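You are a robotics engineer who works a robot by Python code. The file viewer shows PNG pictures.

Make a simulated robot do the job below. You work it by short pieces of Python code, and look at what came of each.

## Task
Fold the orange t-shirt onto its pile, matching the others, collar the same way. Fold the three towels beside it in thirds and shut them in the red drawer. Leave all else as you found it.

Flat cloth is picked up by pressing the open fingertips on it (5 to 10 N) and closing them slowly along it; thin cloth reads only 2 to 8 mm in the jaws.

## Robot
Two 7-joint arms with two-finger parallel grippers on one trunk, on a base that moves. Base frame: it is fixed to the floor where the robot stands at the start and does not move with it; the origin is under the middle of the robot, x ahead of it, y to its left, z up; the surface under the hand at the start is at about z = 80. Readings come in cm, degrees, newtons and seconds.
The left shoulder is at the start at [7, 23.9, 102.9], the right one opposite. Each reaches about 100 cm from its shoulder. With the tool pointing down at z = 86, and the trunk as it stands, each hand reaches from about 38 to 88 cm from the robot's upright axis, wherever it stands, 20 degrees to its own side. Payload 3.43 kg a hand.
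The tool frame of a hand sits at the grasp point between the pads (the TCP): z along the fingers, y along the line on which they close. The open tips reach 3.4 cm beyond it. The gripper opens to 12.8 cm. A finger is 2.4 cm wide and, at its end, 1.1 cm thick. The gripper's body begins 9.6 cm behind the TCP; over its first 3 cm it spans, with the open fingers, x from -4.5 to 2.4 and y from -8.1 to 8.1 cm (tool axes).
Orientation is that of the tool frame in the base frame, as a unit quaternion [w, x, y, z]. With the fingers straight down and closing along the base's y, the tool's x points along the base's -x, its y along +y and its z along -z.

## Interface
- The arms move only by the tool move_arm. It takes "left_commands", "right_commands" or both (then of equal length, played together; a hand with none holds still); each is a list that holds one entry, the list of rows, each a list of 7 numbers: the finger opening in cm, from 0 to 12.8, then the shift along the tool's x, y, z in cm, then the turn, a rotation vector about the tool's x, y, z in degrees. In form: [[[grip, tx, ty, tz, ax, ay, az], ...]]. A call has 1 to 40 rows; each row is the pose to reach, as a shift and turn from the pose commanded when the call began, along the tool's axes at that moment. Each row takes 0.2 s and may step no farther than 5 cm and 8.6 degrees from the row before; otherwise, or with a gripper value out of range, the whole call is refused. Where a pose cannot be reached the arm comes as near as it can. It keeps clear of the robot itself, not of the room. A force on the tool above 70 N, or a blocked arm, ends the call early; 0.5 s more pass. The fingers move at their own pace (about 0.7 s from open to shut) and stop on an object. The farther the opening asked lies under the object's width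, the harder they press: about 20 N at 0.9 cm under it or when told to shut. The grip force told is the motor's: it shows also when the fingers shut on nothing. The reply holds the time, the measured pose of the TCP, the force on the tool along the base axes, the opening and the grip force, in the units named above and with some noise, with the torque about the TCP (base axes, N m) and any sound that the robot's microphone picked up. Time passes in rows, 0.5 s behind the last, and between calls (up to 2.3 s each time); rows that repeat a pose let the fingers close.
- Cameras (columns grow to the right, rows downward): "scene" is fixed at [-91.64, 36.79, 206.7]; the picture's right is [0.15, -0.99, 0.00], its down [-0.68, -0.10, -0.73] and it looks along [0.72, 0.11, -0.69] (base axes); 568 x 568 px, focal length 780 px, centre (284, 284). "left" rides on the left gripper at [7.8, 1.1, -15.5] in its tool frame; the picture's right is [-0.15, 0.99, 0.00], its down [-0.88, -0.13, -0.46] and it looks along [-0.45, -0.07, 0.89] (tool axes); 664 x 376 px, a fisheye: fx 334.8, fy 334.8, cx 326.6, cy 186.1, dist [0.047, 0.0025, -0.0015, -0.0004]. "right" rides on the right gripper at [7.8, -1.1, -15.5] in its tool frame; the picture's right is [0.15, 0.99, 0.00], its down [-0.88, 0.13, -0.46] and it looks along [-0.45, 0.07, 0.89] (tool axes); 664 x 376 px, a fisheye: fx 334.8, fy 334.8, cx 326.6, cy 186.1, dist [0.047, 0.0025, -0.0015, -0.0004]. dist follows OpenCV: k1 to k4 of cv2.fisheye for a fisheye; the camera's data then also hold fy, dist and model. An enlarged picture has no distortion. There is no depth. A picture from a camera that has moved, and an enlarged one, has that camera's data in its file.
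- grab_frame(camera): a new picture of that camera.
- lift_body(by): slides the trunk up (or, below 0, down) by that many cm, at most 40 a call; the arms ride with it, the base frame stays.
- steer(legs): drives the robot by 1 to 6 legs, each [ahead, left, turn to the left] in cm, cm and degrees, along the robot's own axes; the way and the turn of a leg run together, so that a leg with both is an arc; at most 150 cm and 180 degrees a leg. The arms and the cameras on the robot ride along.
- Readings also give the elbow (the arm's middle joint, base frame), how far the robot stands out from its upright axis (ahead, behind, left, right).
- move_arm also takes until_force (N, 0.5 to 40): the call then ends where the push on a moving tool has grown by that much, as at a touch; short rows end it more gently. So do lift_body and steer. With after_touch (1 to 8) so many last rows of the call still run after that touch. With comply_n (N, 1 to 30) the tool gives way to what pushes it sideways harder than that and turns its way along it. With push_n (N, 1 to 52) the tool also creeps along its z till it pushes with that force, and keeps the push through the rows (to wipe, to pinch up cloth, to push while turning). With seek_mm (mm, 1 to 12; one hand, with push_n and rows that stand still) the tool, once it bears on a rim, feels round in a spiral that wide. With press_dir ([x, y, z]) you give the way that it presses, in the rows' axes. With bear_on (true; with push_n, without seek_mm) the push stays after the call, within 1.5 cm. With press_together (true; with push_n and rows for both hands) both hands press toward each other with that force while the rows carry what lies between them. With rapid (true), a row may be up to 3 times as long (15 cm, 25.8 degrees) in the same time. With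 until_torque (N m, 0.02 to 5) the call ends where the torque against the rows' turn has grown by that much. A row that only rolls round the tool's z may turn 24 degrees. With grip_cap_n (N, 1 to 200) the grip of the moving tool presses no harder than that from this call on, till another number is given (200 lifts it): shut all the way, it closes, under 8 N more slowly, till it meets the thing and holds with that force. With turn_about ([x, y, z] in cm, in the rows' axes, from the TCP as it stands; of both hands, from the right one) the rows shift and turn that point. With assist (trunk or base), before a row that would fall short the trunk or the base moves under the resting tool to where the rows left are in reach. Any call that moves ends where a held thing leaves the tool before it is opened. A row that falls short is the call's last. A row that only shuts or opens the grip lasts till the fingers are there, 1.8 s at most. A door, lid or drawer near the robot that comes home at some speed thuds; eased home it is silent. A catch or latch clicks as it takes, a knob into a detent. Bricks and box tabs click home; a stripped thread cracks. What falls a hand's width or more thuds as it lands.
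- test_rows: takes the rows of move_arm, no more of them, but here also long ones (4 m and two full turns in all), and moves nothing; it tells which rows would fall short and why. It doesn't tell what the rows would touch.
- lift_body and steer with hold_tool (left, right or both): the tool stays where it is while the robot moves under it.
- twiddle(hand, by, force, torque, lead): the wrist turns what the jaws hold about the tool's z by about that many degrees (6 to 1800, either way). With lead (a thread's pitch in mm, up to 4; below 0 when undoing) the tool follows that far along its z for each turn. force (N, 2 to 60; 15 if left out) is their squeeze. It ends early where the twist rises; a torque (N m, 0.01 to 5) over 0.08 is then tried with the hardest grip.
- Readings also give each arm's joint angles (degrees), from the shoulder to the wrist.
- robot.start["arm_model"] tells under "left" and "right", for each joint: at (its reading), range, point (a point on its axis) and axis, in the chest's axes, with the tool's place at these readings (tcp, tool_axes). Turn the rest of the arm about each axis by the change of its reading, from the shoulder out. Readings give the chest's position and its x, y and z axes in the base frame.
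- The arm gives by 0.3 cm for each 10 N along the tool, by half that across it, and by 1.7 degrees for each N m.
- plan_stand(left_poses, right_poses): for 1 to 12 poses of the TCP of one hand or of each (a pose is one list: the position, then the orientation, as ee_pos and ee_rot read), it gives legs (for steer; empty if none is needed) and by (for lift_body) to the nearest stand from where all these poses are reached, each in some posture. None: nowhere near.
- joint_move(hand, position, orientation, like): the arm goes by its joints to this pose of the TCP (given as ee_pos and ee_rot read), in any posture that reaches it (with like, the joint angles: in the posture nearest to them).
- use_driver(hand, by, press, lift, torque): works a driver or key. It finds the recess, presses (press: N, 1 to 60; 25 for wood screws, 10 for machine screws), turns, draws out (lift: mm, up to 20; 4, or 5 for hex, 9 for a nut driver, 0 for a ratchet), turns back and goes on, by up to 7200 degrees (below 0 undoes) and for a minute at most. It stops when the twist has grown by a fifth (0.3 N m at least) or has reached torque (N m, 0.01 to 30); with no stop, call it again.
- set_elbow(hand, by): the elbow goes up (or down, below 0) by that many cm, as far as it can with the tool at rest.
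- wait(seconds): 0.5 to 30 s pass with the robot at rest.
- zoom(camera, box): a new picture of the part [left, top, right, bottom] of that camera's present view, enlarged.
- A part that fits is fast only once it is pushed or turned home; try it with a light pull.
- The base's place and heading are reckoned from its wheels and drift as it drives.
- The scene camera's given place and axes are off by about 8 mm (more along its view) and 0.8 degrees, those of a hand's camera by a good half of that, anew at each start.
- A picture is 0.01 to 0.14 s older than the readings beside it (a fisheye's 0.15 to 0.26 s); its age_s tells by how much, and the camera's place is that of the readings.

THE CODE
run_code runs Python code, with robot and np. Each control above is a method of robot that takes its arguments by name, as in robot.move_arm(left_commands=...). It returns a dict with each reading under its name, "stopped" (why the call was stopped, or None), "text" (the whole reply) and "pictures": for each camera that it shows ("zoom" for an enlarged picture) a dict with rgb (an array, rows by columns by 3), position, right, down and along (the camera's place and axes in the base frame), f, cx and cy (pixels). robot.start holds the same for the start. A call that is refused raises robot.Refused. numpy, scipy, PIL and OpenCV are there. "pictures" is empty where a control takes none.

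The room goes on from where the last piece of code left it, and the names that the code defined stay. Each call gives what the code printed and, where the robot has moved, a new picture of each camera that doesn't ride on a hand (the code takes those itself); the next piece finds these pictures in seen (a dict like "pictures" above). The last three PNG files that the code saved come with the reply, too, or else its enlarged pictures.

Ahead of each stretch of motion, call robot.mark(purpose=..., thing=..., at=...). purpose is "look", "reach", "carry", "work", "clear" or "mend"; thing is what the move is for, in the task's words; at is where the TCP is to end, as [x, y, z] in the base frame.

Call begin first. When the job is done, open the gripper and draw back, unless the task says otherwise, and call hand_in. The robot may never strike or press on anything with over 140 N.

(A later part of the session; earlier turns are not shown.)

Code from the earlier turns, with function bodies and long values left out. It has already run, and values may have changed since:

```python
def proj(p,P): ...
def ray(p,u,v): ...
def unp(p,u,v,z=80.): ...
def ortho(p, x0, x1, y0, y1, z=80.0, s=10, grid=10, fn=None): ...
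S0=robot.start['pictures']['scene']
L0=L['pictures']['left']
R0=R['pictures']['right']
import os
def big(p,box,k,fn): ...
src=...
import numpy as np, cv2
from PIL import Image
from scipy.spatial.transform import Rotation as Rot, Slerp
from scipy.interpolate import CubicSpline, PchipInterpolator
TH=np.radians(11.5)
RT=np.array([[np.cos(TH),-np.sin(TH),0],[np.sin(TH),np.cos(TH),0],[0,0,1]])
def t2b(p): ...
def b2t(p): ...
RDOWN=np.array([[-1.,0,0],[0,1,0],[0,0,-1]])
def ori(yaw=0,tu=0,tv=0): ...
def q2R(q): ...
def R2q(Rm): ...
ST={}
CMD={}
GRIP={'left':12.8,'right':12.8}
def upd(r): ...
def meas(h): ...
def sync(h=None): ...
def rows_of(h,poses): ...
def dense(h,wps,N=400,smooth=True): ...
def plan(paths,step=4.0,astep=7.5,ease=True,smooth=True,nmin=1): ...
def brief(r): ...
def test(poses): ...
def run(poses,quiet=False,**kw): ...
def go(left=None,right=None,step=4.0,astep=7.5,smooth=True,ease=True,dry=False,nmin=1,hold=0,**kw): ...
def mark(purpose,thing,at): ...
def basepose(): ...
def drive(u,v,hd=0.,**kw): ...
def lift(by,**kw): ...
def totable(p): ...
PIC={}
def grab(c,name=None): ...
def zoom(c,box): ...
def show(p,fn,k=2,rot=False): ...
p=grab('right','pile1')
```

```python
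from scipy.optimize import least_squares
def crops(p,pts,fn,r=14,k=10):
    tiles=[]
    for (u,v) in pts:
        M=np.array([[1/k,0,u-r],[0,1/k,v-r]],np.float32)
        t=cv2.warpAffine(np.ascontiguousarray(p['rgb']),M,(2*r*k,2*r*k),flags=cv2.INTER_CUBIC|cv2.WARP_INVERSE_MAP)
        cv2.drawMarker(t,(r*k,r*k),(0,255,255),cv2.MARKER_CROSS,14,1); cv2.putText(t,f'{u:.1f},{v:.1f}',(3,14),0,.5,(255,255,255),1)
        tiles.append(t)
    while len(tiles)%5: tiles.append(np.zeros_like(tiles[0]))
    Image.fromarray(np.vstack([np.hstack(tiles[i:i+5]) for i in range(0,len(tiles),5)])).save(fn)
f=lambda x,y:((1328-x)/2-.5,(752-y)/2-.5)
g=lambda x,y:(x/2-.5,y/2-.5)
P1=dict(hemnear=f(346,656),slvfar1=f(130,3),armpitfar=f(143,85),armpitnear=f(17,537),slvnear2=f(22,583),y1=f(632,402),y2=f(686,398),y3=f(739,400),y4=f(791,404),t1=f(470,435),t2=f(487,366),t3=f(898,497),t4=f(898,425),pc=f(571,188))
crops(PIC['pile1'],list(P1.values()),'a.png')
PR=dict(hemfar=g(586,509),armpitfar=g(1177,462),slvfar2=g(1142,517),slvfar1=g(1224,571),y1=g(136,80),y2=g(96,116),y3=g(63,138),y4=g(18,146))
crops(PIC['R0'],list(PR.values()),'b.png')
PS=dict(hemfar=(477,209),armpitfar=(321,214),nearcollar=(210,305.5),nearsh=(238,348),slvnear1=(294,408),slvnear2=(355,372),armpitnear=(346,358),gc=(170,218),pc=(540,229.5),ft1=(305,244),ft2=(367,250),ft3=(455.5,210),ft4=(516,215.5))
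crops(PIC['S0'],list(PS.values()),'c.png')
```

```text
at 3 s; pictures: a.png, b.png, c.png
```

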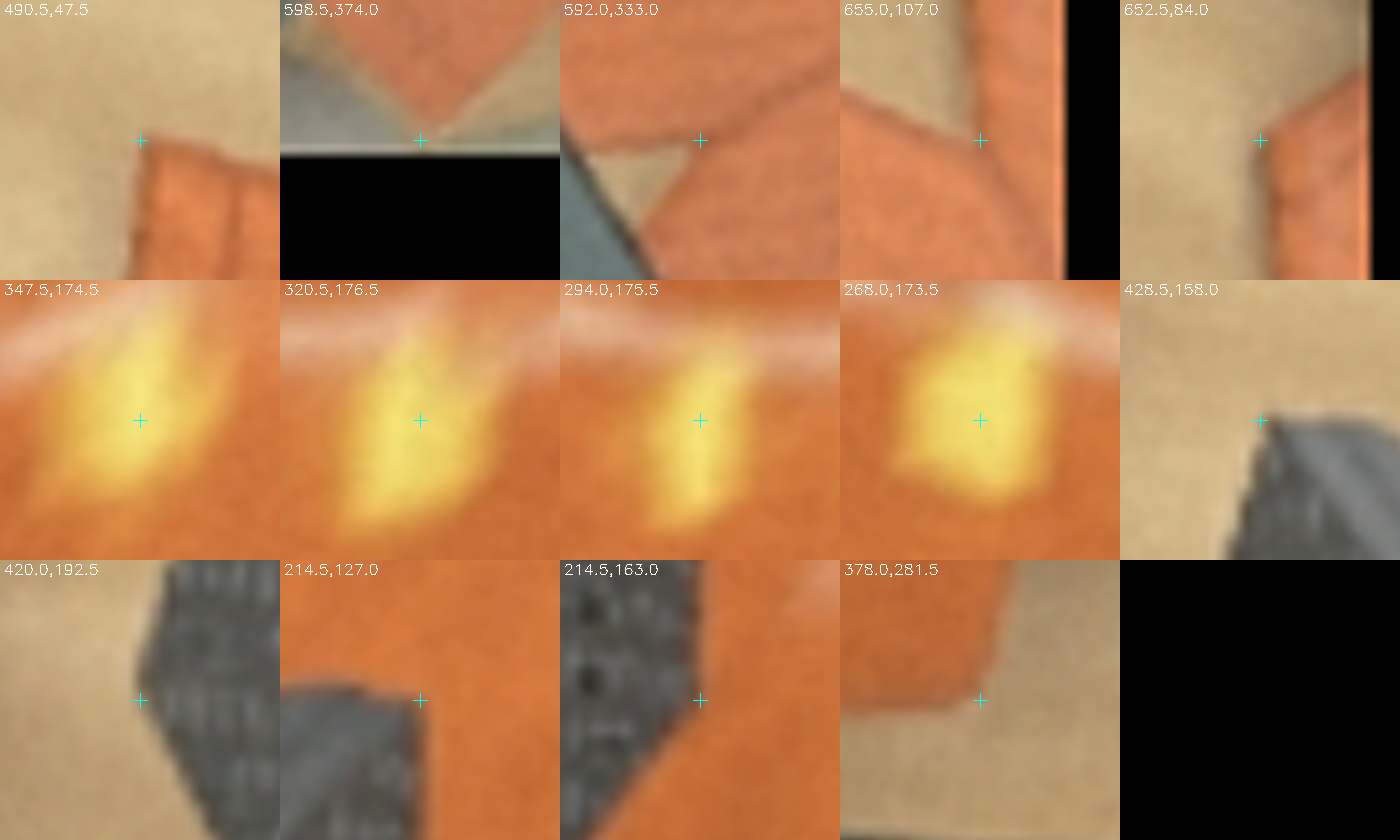

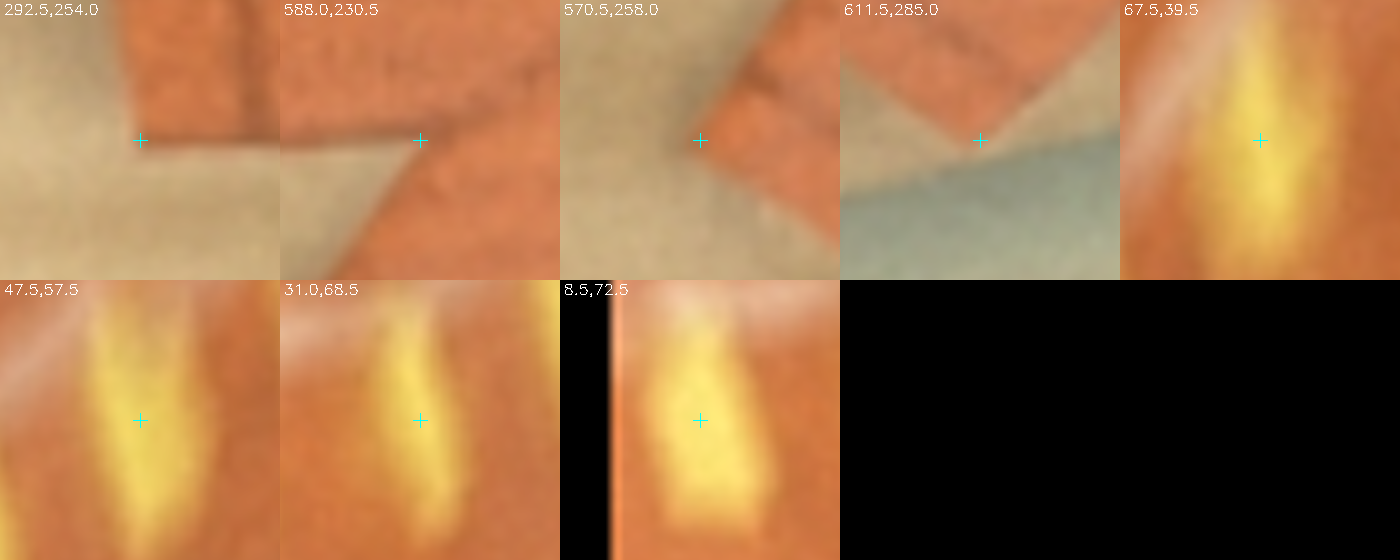

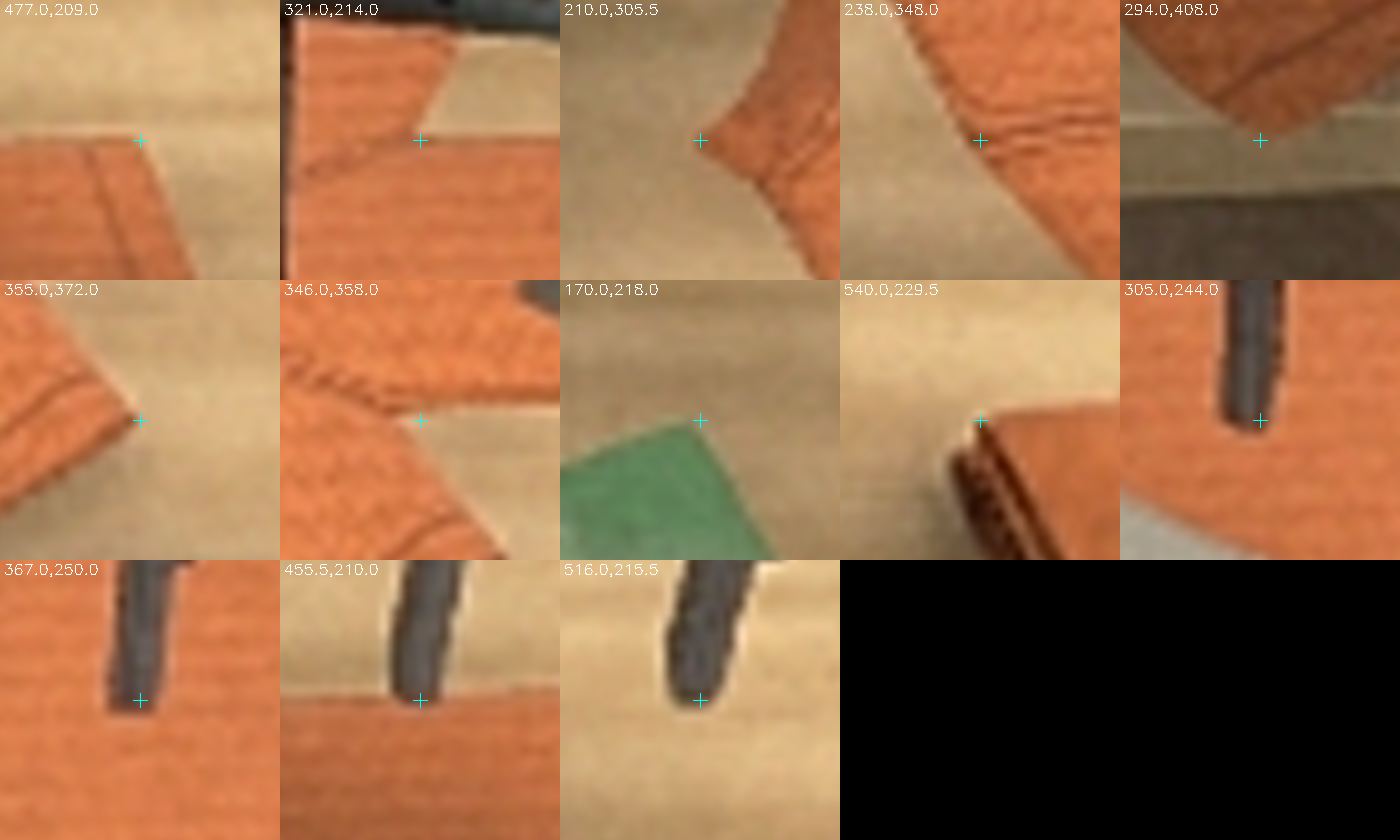

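```python
CAL={c:np.zeros(6) for c in('scene','left','right')}
def cal(p,x=None):
    x=CAL[p['cam']] if x is None else x
    A=np.stack([p['right'],p['down'],p['along']],1)
    U,_,Vt=np.linalg.svd(A); A=U@Vt
    B=A@Rot.from_rotvec(np.radians(x[3:])).as_matrix()
    q=dict(p); q['position']=p['position']+A@x[:3]; q['right'],q['down'],q['along']=B.T
    return q
PIC['S0']['cam']='scene';PIC['L0']['cam']='left';PIC['R0']['cam']='right'
OBS={'pile1':dict(hemnear=(490.7,46.8),slvfar1=(599,373.6),armpitfar=(591.5,333.5),armpitnear=(654.7,108),slvnear2=(652.4,83.6),y1=(347.5,174.3),y2=(320.5,176.9),y3=(294,175.8),y4=(267.8,173),pc=(378,282)),
'R0':dict(hemfar=(292.3,255),armpitfar=(588,230.5),slvfar2=(569.2,258.6),slvfar1=(610.6,286.3),y1=(67.8,40),y2=(48,57.8),y3=(30.7,68.5),y4=(8.8,72.3)),
'S0':dict(hemfar=(477,208.6),armpitfar=(320.3,213.9),nearcollar=(209.3,306),nearsh=(237.8,348.3),slvnear1=(294,408.2),slvnear2=(354.8,371.7),armpitnear=(343.5,357.2),gc=(169,217.6),pc=(539.6,229.2)),
'L0':dict(gc=(631.5,211),farcollar=(580,126.5))}
# fingertip points in the tool frame
TIPS=[('S0','left',(1.2,6.95,3.4),(303.6,245.4)),('S0','left',(1.2,-6.95,3.4),(366.2,251.5)),('S0','right',(1.2,6.95,3.4),(455.2,210.8)),('S0','right',(1.2,-6.95,3.4),(515.3,216.5)),
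('pile1','right',(1.2,6.4,3.4),(429.3,157.5)),('pile1','right',(-1.2,6.4,3.4),(419.8,191.8)),('pile1','right',(1.2,-6.4,3.4),(215,126.6)),('pile1','right',(-1.2,-6.4,3.4),(214.5,163.3)),
('L0','left',(-1.2,-6.4,3.4),(229.3,189.5)),('L0','left',(1.2,-6.4,3.4),(220,158.5)),('L0','left',(-1.2,6.4,3.4),(425,163)),('L0','left',(1.2,6.4,3.4),(424.5,130))]
names=sorted({n for o in OBS.values() for n in o})
def init(n):
    for k,o in OBS.items():
        if n in o: return unp(PIC[k],*o[n],z=83 if n[0] in 'yp' else 80)
def resid(x):
    C={c:x[i*6:i*6+6] for i,c in enumerate(('scene','left','right'))}; zt=x[18]; P=dict(zip(names,x[19:].reshape(-1,3)))
    r=[]
    for k,o in OBS.items():
        q=cal(PIC[k],C[PIC[k]['cam']])
        for n,uv in o.items(): r+=list((proj(q,P[n])-uv)/0.8)
    for k,h,t,uv in TIPS:
        st=PIC[k]['st']; W=b2t(st[h+'_ee_pos'])+RT.T@q2R(st[h+'_ee_rot'])@np.array(t)
        r+=list((proj(cal(PIC[k],C[PIC[k]['cam']]),W)-uv)/(0.8 if k=='S0' else 2.))
    for n in names:
        if n[0] not in 'ypg': r.append((P[n][2]-zt)/0.1)
    r.append((P['gc'][2]-zt-.5)/1); r.append((zt-80.3)/1)
    for c in C: r+=list(C[c]/(np.array([.6,.6,1.2,.6,.6,.6]) if c=='scene' else np.array([.3,.3,.5,.35,.35,.35])))
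    return np.array(r)
x0=np.r_[np.zeros(18),80,np.concatenate([init(n) for n in names])]
s=least_squares(resid,x0); x=s.x
print(s.cost,x[:18].reshape(3,6).round(2),x[18])
for n,p in zip(names,x[19:].reshape(-1,3)): print(n,p.round(1))
print(resid(x).round(1))
for i,c in enumerate(('scene','left','right')): CAL[c]=x[i*6:i*6+6]
ortho(cal(PIC['pile1']),20,80,-65,5,z=float(x[19:].reshape(-1,3)[names.index('y2')][2]),s=14,grid=5,fn='a.png')
```

```text
7.986560507983665 [[-0.   -0.05 -0.32  0.13  0.36 -0.33]
 [ 0.21 -0.11 -0.22 -0.03  0.23  0.13]
 [ 0.28 -0.21  0.63 -0.13  0.1  -0.08]] 80.06427218431406
armpitfar [78.  34.7 80. ]
armpitnear [28.1 34.2 80.1]
farcollar [60.4 63.4 80.1]
gc [77.3 74.1 80.6]
hemfar [78.2 -6.9 80.1]
hemnear [28.5 -7.4 80.1]
nearcollar [45.  63.3 80.1]
nearsh [31.6 57.  80.1]
pc [ 65.4 -19.3  83. ]
slvfar1 [91.3 46.5 80.1]
slvfar2 [82.8 33.  80.1]
slvnear1 [14.8 45.8 80.1]
slvnear2 [23.6 32.3 80.1]
y1 [ 50.1 -26.3  83.3]
y2 [ 51.2 -29.8  83. ]
y3 [ 51.7 -33.3  82.6]
y4 [ 51.4 -36.7  83. ]
[ 0.   0.   0.3 -0.1 -0.1 -0.1  0.  -0.3 -0.2  0.4  0.3 -0.8 -0.2  0.6
 -0.4  1.2  0.3 -0.8  0.1  0.1 -0.1  0.   0.2  0.   0.   0.  -0.2  0.1
 -0.   0.7  0.  -0.5 -0.  -1.   0.   0.7 -0.1  0.2  0.3 -0.4  0.  -0.
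  0.   0.   0.   0.   0.   0.6 -0.1 -0.3  0.1  0.4  0.1  0.2  0.1  0.2
 -0.   0.   0.1 -0.2 -0.3 -0.  -0.  -0.1  0.  -0.3 -0.1 -0.5 -0.5 -0.3
  0.4  0.   0.4  0.3  0.4  0.5  0.1 -0.6  0.1  0.5 -0.2 -0.8 -0.2 -0.1
  0.   0.   0.   0.   0.  -0.   0.   0.   0.3  0.  -0.2 -0.  -0.1 -0.3
  0.2  0.6 -0.5  0.7 -0.4 -0.4 -0.1  0.7  0.4  0.9 -0.7  1.3 -0.4  0.3
 -0.2]
at 3 s; pictures: a.png
```

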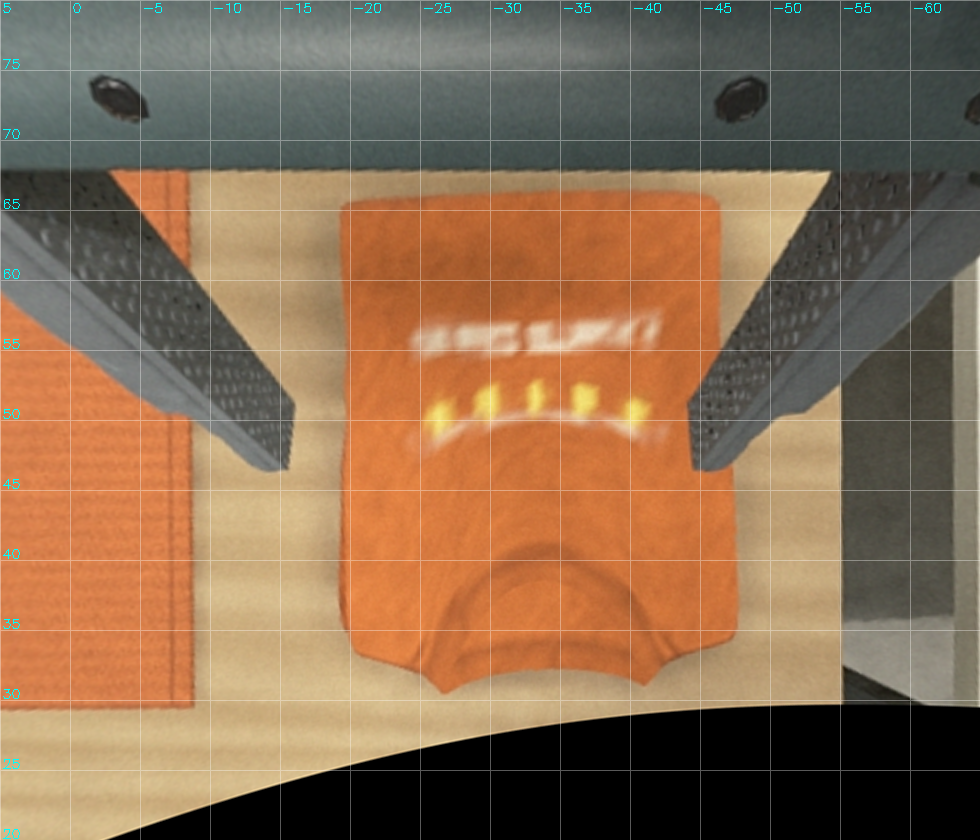

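```python
def tcp(tip,Rm): return np.asarray(tip,float)-3.4*Rm[:,2]
def wp(tip,Rm,g=None): return (tcp(tip,Rm),Rm,g)
def tip(h):
    p,Rm=meas(h); return p+3.4*Rm[:,2]
mark('reach','orange t-shirt',[52,-2,110])
drive(0.5,19,0)
Rl=ori(0,14); Rr=ori(0,5)
go(left=[wp([75,48,92],ori(0,10),8),wp([87.3,44.7,81],Rl,5)],right=[wp([70,-3,94],Rr,8),wp([76.3,-3.3,81],Rr,5)],dry=True)
```

```text
left: p[41.2 63.7 97.2] z[-0. -0. -1.] F[-0.1 -0.5 -0.1] w12.81 gf0.1 elb[ 15.  85. 113.] q[ 149   75 -126  122  113 -101   45]
right: p[ 52.3  -1.  110.1] z[-0.27 -0.06 -0.96] F[ 0.8  0.1 -0.4] w12.81 gf0.0 elb[ 36. -25. 127.] q[ 132   33 -108   89  135 -109   44]
t=5.1 stopped=None base=[-3.89, 19.3, 11.7] chestz=102.78 
base(table) [ 0.  19.7  0.2]
15 rows: every row is in reach
at 5 s; pictures: scene
```

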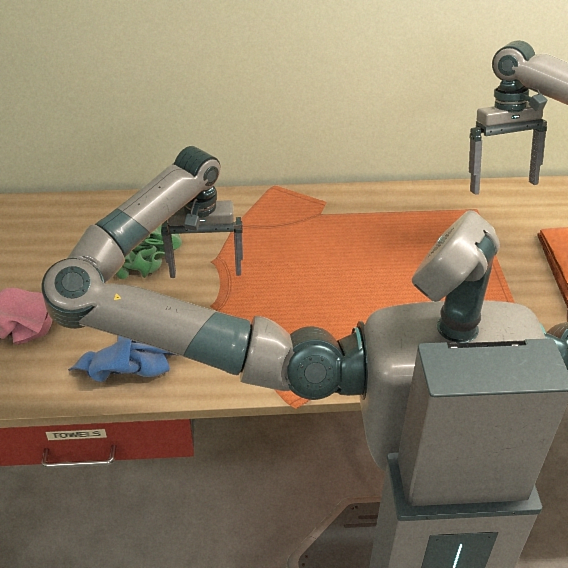

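```python
ODO=np.zeros(3)  # world(table) -> told frame: rotate ODO[2] deg about (0,0) then shift
def w2t(P):
    return np.asarray(P,float)@Rot.from_euler('z',ODO[2],degrees=True).as_matrix().T+np.array([ODO[0],ODO[1],0])
def t2w(P):
    return (np.asarray(P,float)-np.array([ODO[0],ODO[1],0]))@Rot.from_euler('z',ODO[2],degrees=True).as_matrix()
def cam(p):
    q=cal(p)
    if p['cam']=='scene':
        Rz=Rot.from_euler('z',ODO[2],degrees=True).as_matrix()
        q['position']=w2t(q['position'])
        for k in('right','down','along'): q[k]=Rz@q[k]
    return q
def G(c,name=None):
    q=cam(grab(c))
    if name: PIC[name]=q
    return q
def Z(box,c='scene'): return cam(zoom(c,box))
def Zat(P,half=50,c='scene'):
    uv=proj(G(c),P); W,H=(568,568) if c=='scene' else (664,376)
    u=int(np.clip(uv[0],half,W-half)); v=int(np.clip(uv[1],half,H-half))
    return Z([u-half,v-half,u+half,v+half],c)
def tipspx(q,h):
    p,Rm=meas(h); w=ST[h+'_gripper_width']/2+.55
    return [proj(q,p+Rm@np.array([1.2,s*w,3.4])) for s in(1,-1)]
s=G('scene')
pts=[tuple(x) for h in('left','right') for x in tipspx(s,h)]
crops(s,pts,'a.png')
l=G('left'); r=G('right')
a=ortho(l,30,95,20,110,s=8); b=ortho(r,30,95,-50,40,s=8)
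Image.fromarray(np.hstack([a,b])).save('b.png')
```

```text
at 5 s; pictures: a.png, b.png
```

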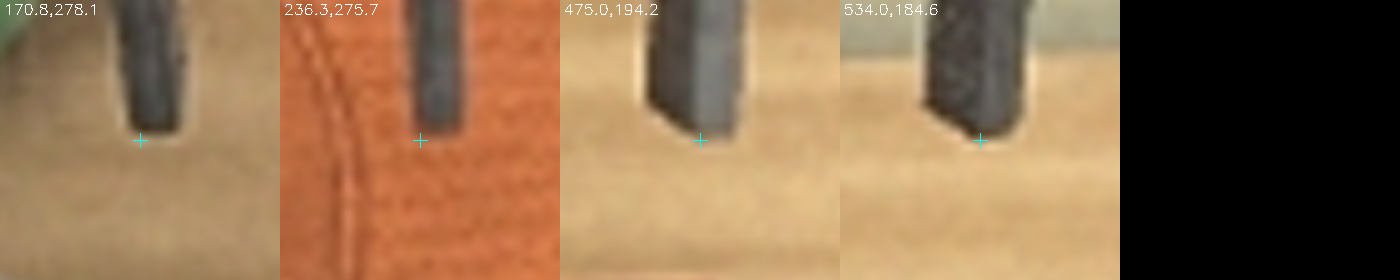

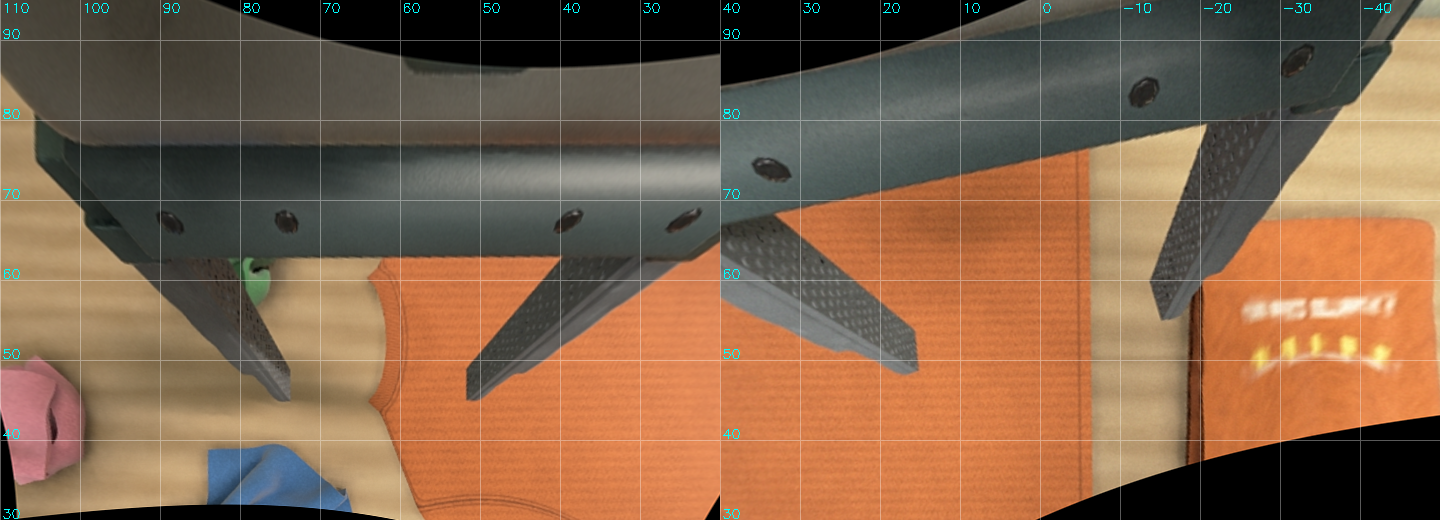

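```python
ODO[:]=[-0.1,0.55,0]
mark('reach','orange t-shirt: far sleeve and hem corner',[87,45,84])
go(left=[wp([72,50,92],ori(0,9),8),wp([86.5,45.2,83],Rl,5)],right=[wp([69,-2.5,93],Rr,8),wp([76,-2.6,83],Rr,5)])
l=G('left'); r=G('right')
a=ortho(l,72,97,30,60,s=20,grid=5); b=ortho(r,62,87,-17,13,s=20,grid=5)
Image.fromarray(np.hstack([a,b])).save('b.png')
Image.fromarray(np.hstack([l['rgb'][::-1,::-1],r['rgb'][::-1,::-1]])).save('a.png')
```

```text
left: p[85.6 45.  86.5] z[ 0.24 -0.   -0.97] F[-0.1  0.6 -0.6] w5.04 gf0.0 elb[ 47.  56. 112.] q[ 105   20 -116   48  109  -71   24]
right: p[75.8 -2.7 86.4] z[ 0.09  0.   -1.  ] F[-0.3 -0.1 -0.2] w5.04 gf0.1 elb[ 45. -21. 114.] q[ 109   28 -114   71  107  -77   39]
t=9.2 stopped=None base=[-3.89, 19.29, 11.7] chestz=102.76 left joints allow a turn about the tool's z of: [190.0, -150.0] | right joints allow a turn about the tool's z of: [140.0, -210.0]
at 9 s; pictures: scene, b.png, a.png
```

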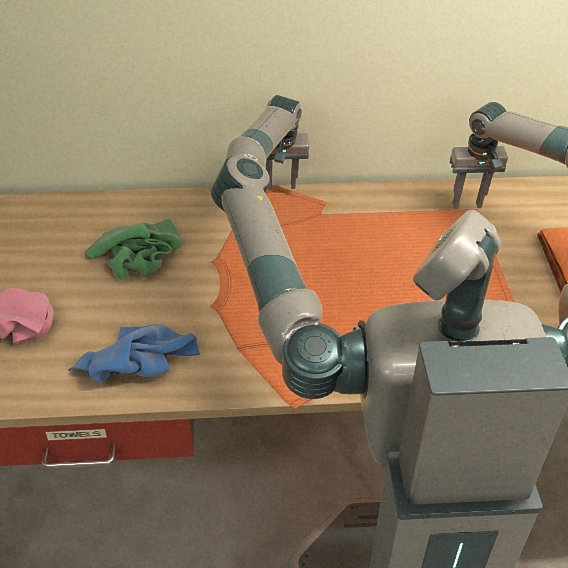

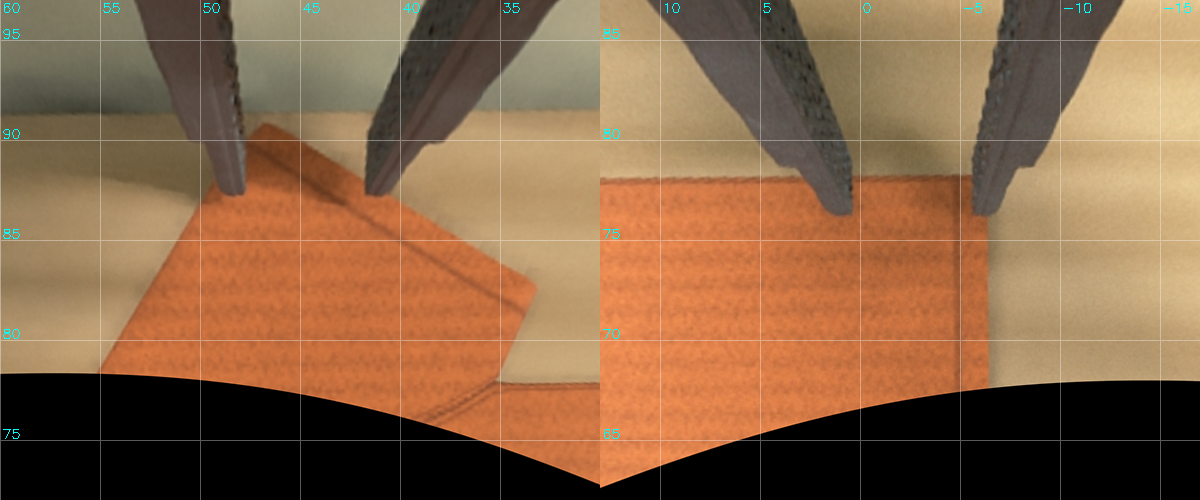

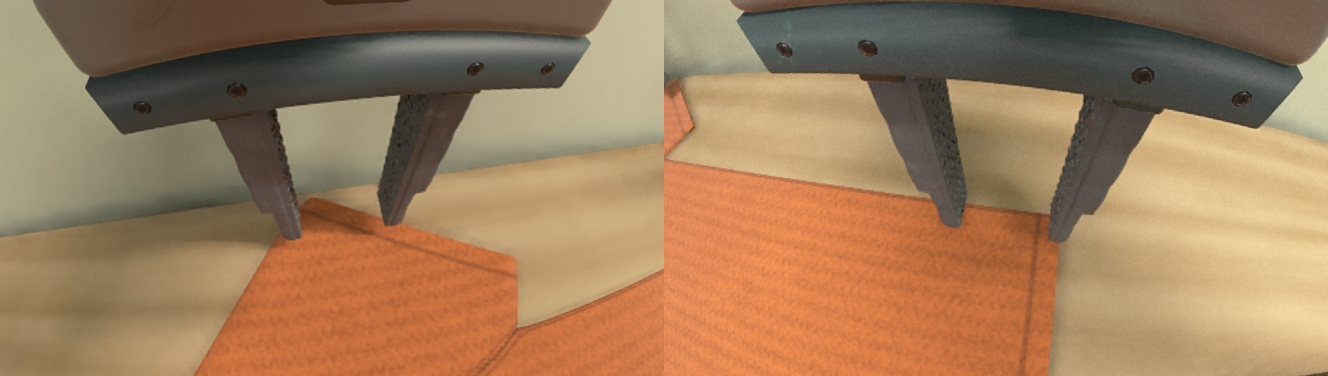

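```python
def pinch(shifts,F=7,pre=4,n=8,post=2,gend=0.0):
    ps={}
    for h,d in shifts.items():
        p,Rm=CMD[h]; g=GRIP[h]; d=np.array(d,float)
        ps[h]=[(p,Rm,g)]*pre+[(p+d*(i+1)/n,Rm,g+(gend-g)*(i+1)/n) for i in range(n)]+[(p+d,Rm,gend)]*post
    return run(ps,push_n=F)
def hands(fn='a.png',k=1):
    l=G('left'); r=G('right')
    im=np.hstack([l['rgb'][::-1,::-1],r['rgb'][::-1,::-1]])
    Image.fromarray(im).resize((int(im.shape[1]*k),int(im.shape[0]*k)),Image.LANCZOS).save(fn); return l,r
go(left=[wp([87.0,45.2,80.9],Rl,5)],right=[wp([76.4,-2.6,80.7],Rr,5)],quiet=True)
mark('work','orange t-shirt: pinch far sleeve and hem corner',[86,45,83.3])
pinch({'left':[0,-0.7,0],'right':[0,2.2,0]})
print(tip('left'),tip('right'))
l,r=hands()
```

```text
left: p[86.4 44.4 83.8] z[ 0.25  0.   -0.97] F[-1.1  2.4  7.5] w0.44 gf17.5 elb[ 48.  55. 110.] q[ 102   19 -115   46  107  -70   24]
right: p[76.2 -0.5 83.7] z[ 0.09 -0.   -1.  ] F[ 0.1 -1.9  7.5] w0.76 gf4.3 elb[ 46. -20. 112.] q[ 106   25 -114   70  106  -76   41]
t=13.0 stopped=None base=[-3.89, 19.29, 11.7] chestz=102.77 left joints allow a turn about the tool's z of: [190.0, -150.0] | right joints allow a turn about the tool's z of: [140.0, -210.0]
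[87.24802903 44.38956816 80.45908266] [76.4979047  -0.55172721 80.31383298]
at 13 s; pictures: scene, a.png
```

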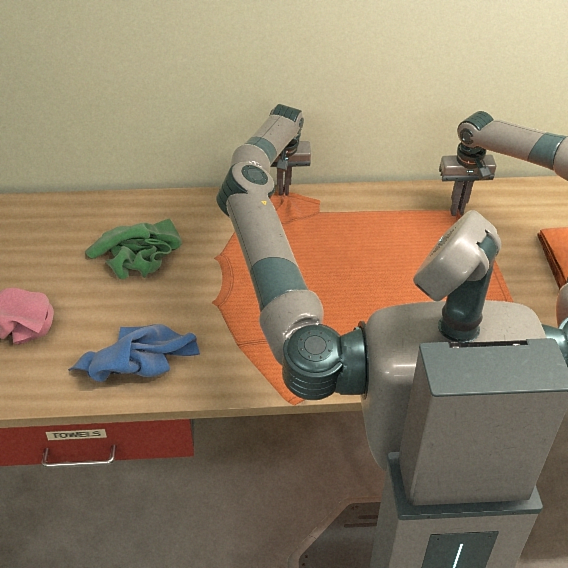

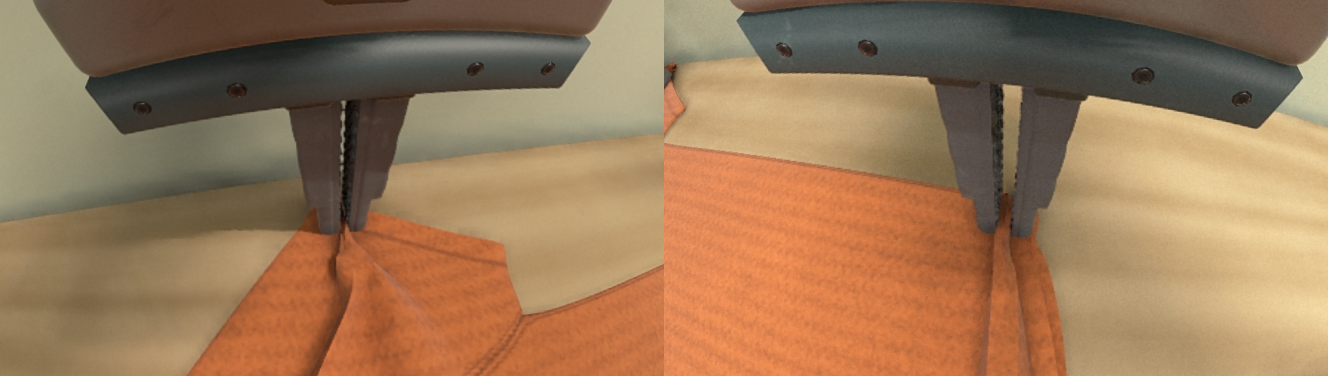

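```python
s=Z([180,150,540,510])
ortho(s,10,95,-25,75,s=12,grid=5,fn='b.png')
a=ortho(l,72,97,30,60,s=20,grid=5); b=ortho(r,62,87,-17,13,s=20,grid=5)
Image.fromarray(np.hstack([a,b])).save('a.png')
```

```text
at 13 s; pictures: b.png, a.png
```

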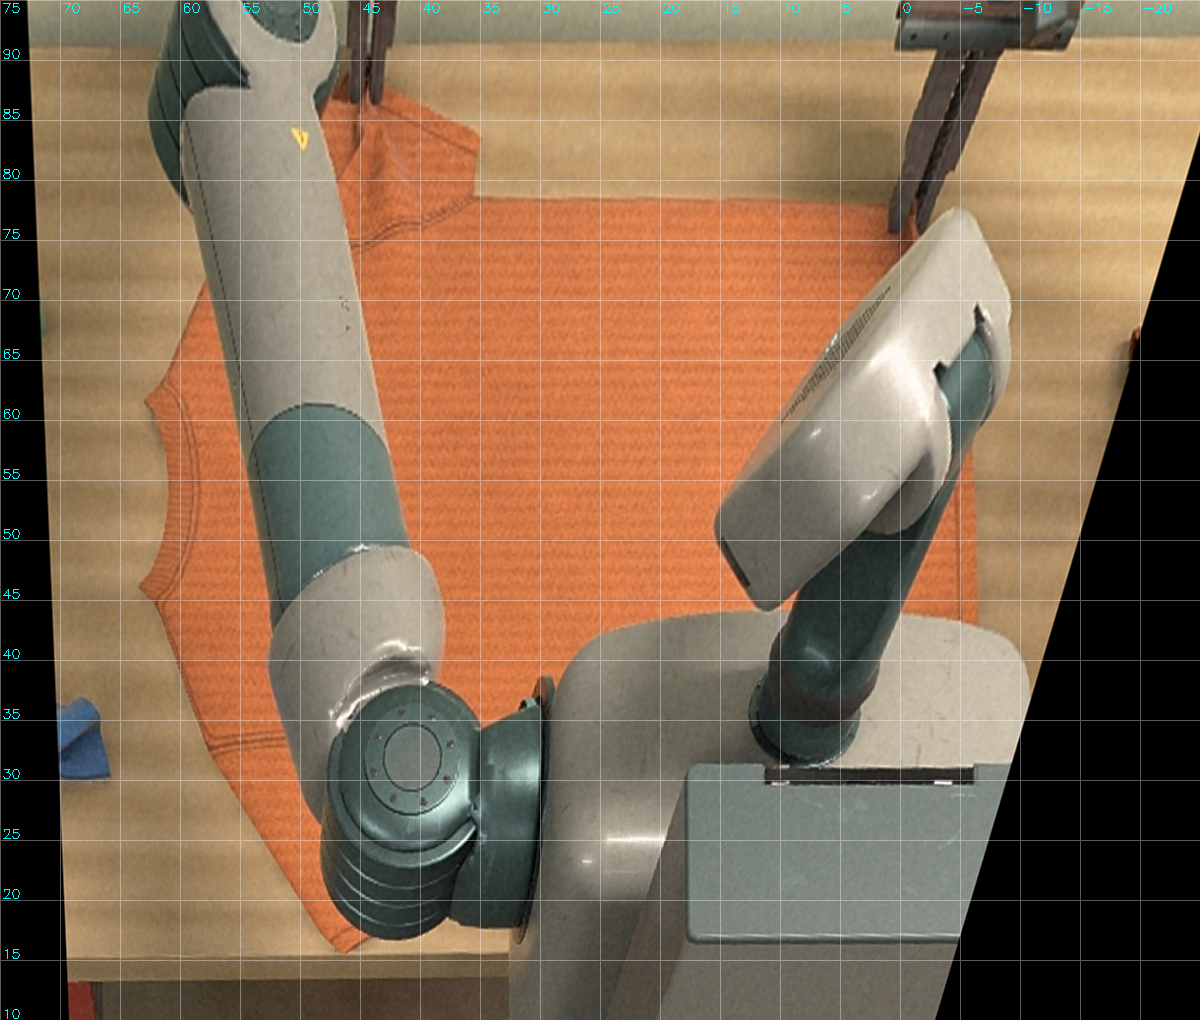

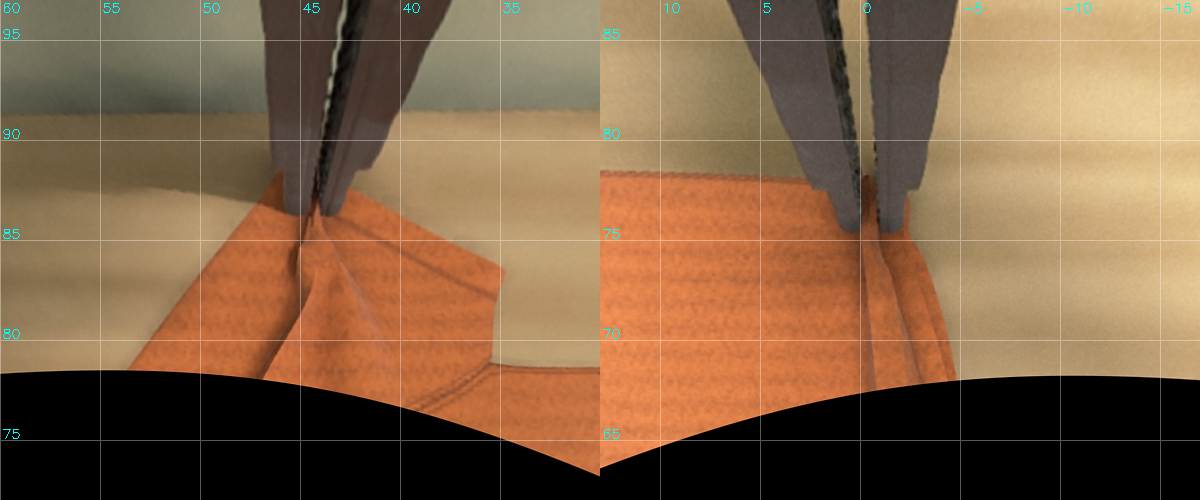

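```python
Lw=[wp([u,44.3,z],ori(0,t),0) for u,z,t in [(82.5,88,17),(75.5,94.5,22),(68,97,27),(61,94.5,32),(55,88.5,36),(51.5,83.2,38)]]
Rw=[wp([u,-0.3,z],ori(0,t),0) for u,z,t in [(74.3,84,12),(71.3,86.5,20),(68,87.5,28),(65,86.8,35),(62.5,85,41),(61,83,45)]]
r=go(left=Lw,right=Rw,step=2.5,dry=True)
if 'every row is in reach' in r['text']:
    mark('work','orange t-shirt: fold the far side in',Lw[-1][0])
    go(left=Lw,right=Rw,step=2.5)
    l,r=hands()
    s=Z([180,150,540,510]); ortho(s,10,95,-25,75,s=12,grid=5,fn='b.png')
```

```text
21 rows: left hand would fall short: row 19, 20, 21 (row 19: joint 4 at its end (1 is at the shoulder); short by 0.7 cm and 0.0 degrees; the last pose is in reach with the trunk moved by -15.0 cm; with assist the robot looks for a place from which the rows are in reach)
at 13 s; pictures: scene
```

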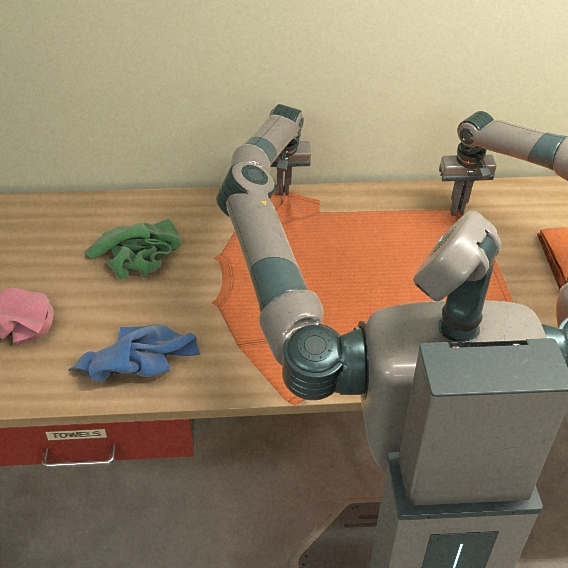

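```python
Lw=[wp([u,44.3,z],ori(0,t),0) for u,z,t in [(82.5,88,16),(75.5,94.5,19),(68,97,21),(61,94.5,23),(55,88.5,25),(51.8,83.2,25)]]
r=go(left=Lw,right=Rw,step=2.5,dry=True)
if 'every row is in reach' in r['text']:
    mark('work','orange t-shirt: fold the far side in',Lw[-1][0])
    go(left=Lw,right=Rw,step=2.5)
    l,r=hands()
    s=Z([180,150,540,510]); ortho(s,10,95,-25,75,s=12,grid=5,fn='b.png')
```

```text
21 rows: every row is in reach
left: p[50.3 44.3 86.1] z[ 0.41  0.   -0.91] F[ 0.6  0.7 -0.8] w0.44 gf17.5 elb[ 32.  75. 119.] q[ 126   50 -125  140   75  -68   90]
right: p[58.6 -0.3 85.1] z[ 0.7   0.   -0.71] F[-1.6 -1.9  0.3] w0.69 gf2.7 elb[ 38. -31. 115.] q[ 114   43 -122  138   44  -74  106]
t=17.8 stopped=None base=[-3.89, 19.29, 11.7] chestz=102.73 left joints allow a turn about the tool's z of: [260.0, -80.0] | right joints allow a turn about the tool's z of: [110.0, -290.0]
at 18 s; pictures: scene, a.png, b.png
```

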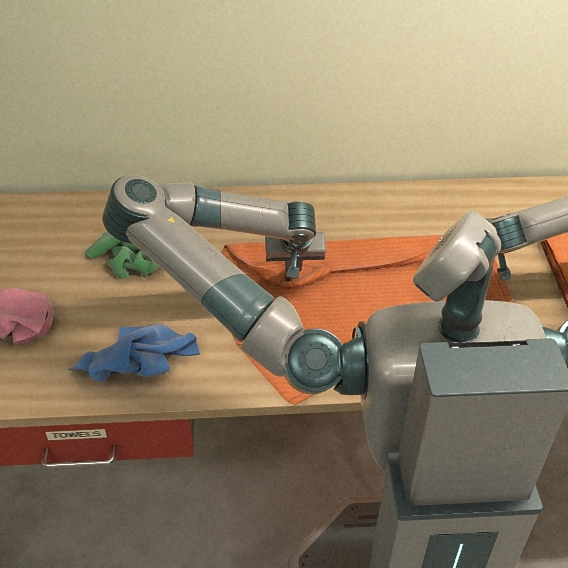

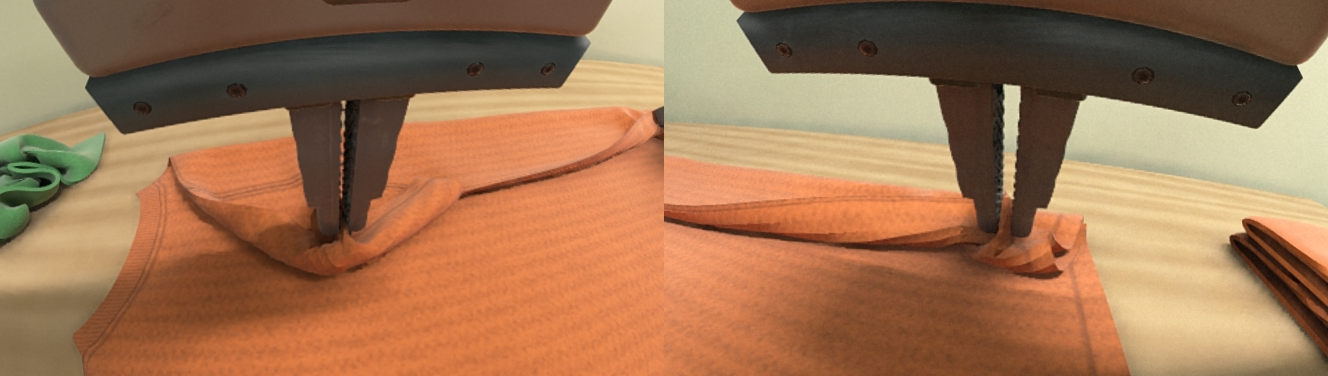

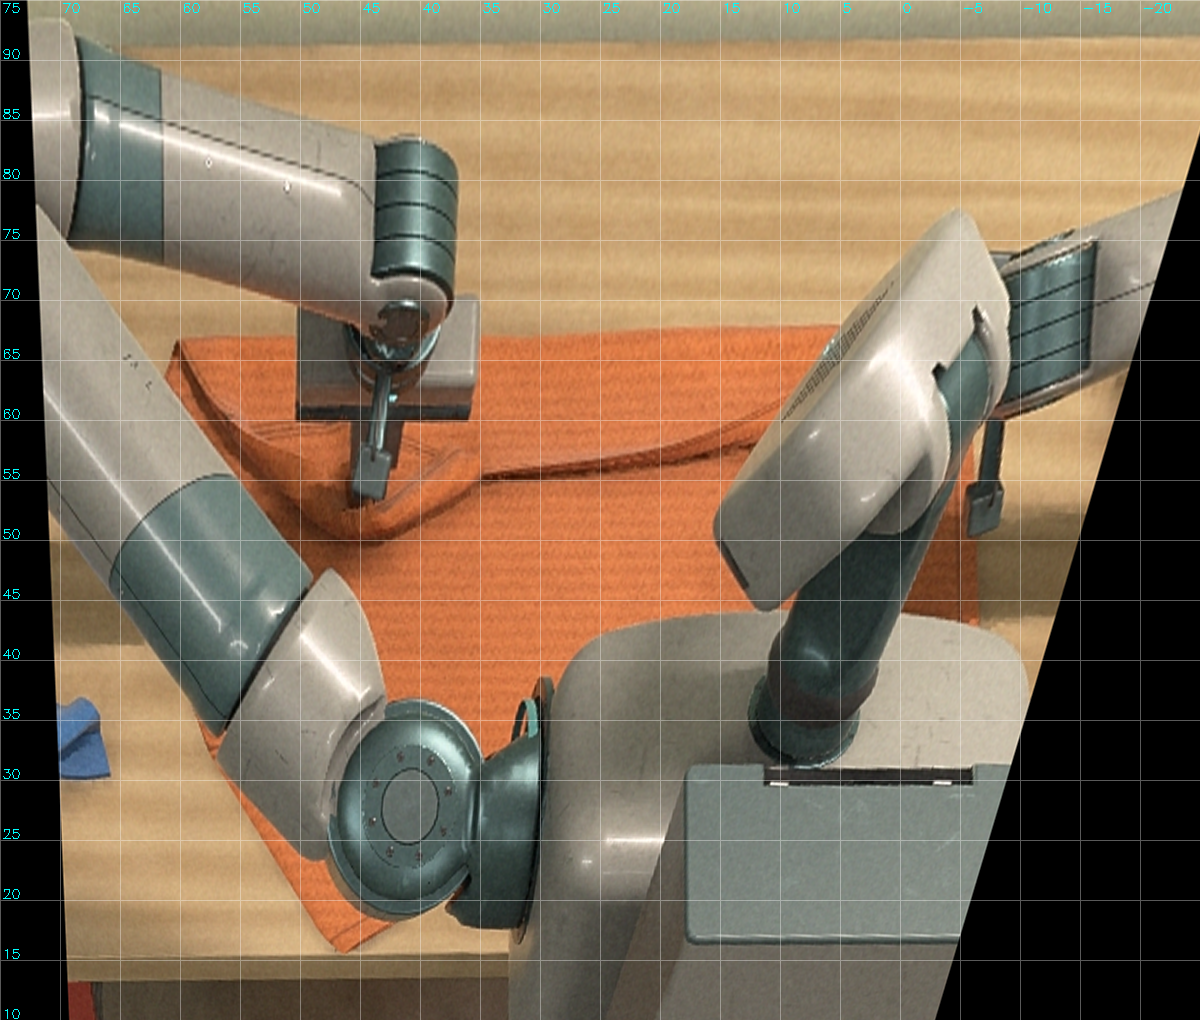

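```python
a=ortho(l,42,77,35,70,z=80.4,s=18,grid=5); b=ortho(r,42,77,-20,15,z=80.4,s=18,grid=5)
Image.fromarray(np.hstack([a,b])).save('a.png')
z=Z([230,40,430,240],'right'); show(z,'b.png',2,True)
```

```text
at 19 s; pictures: a.png, b.png
```

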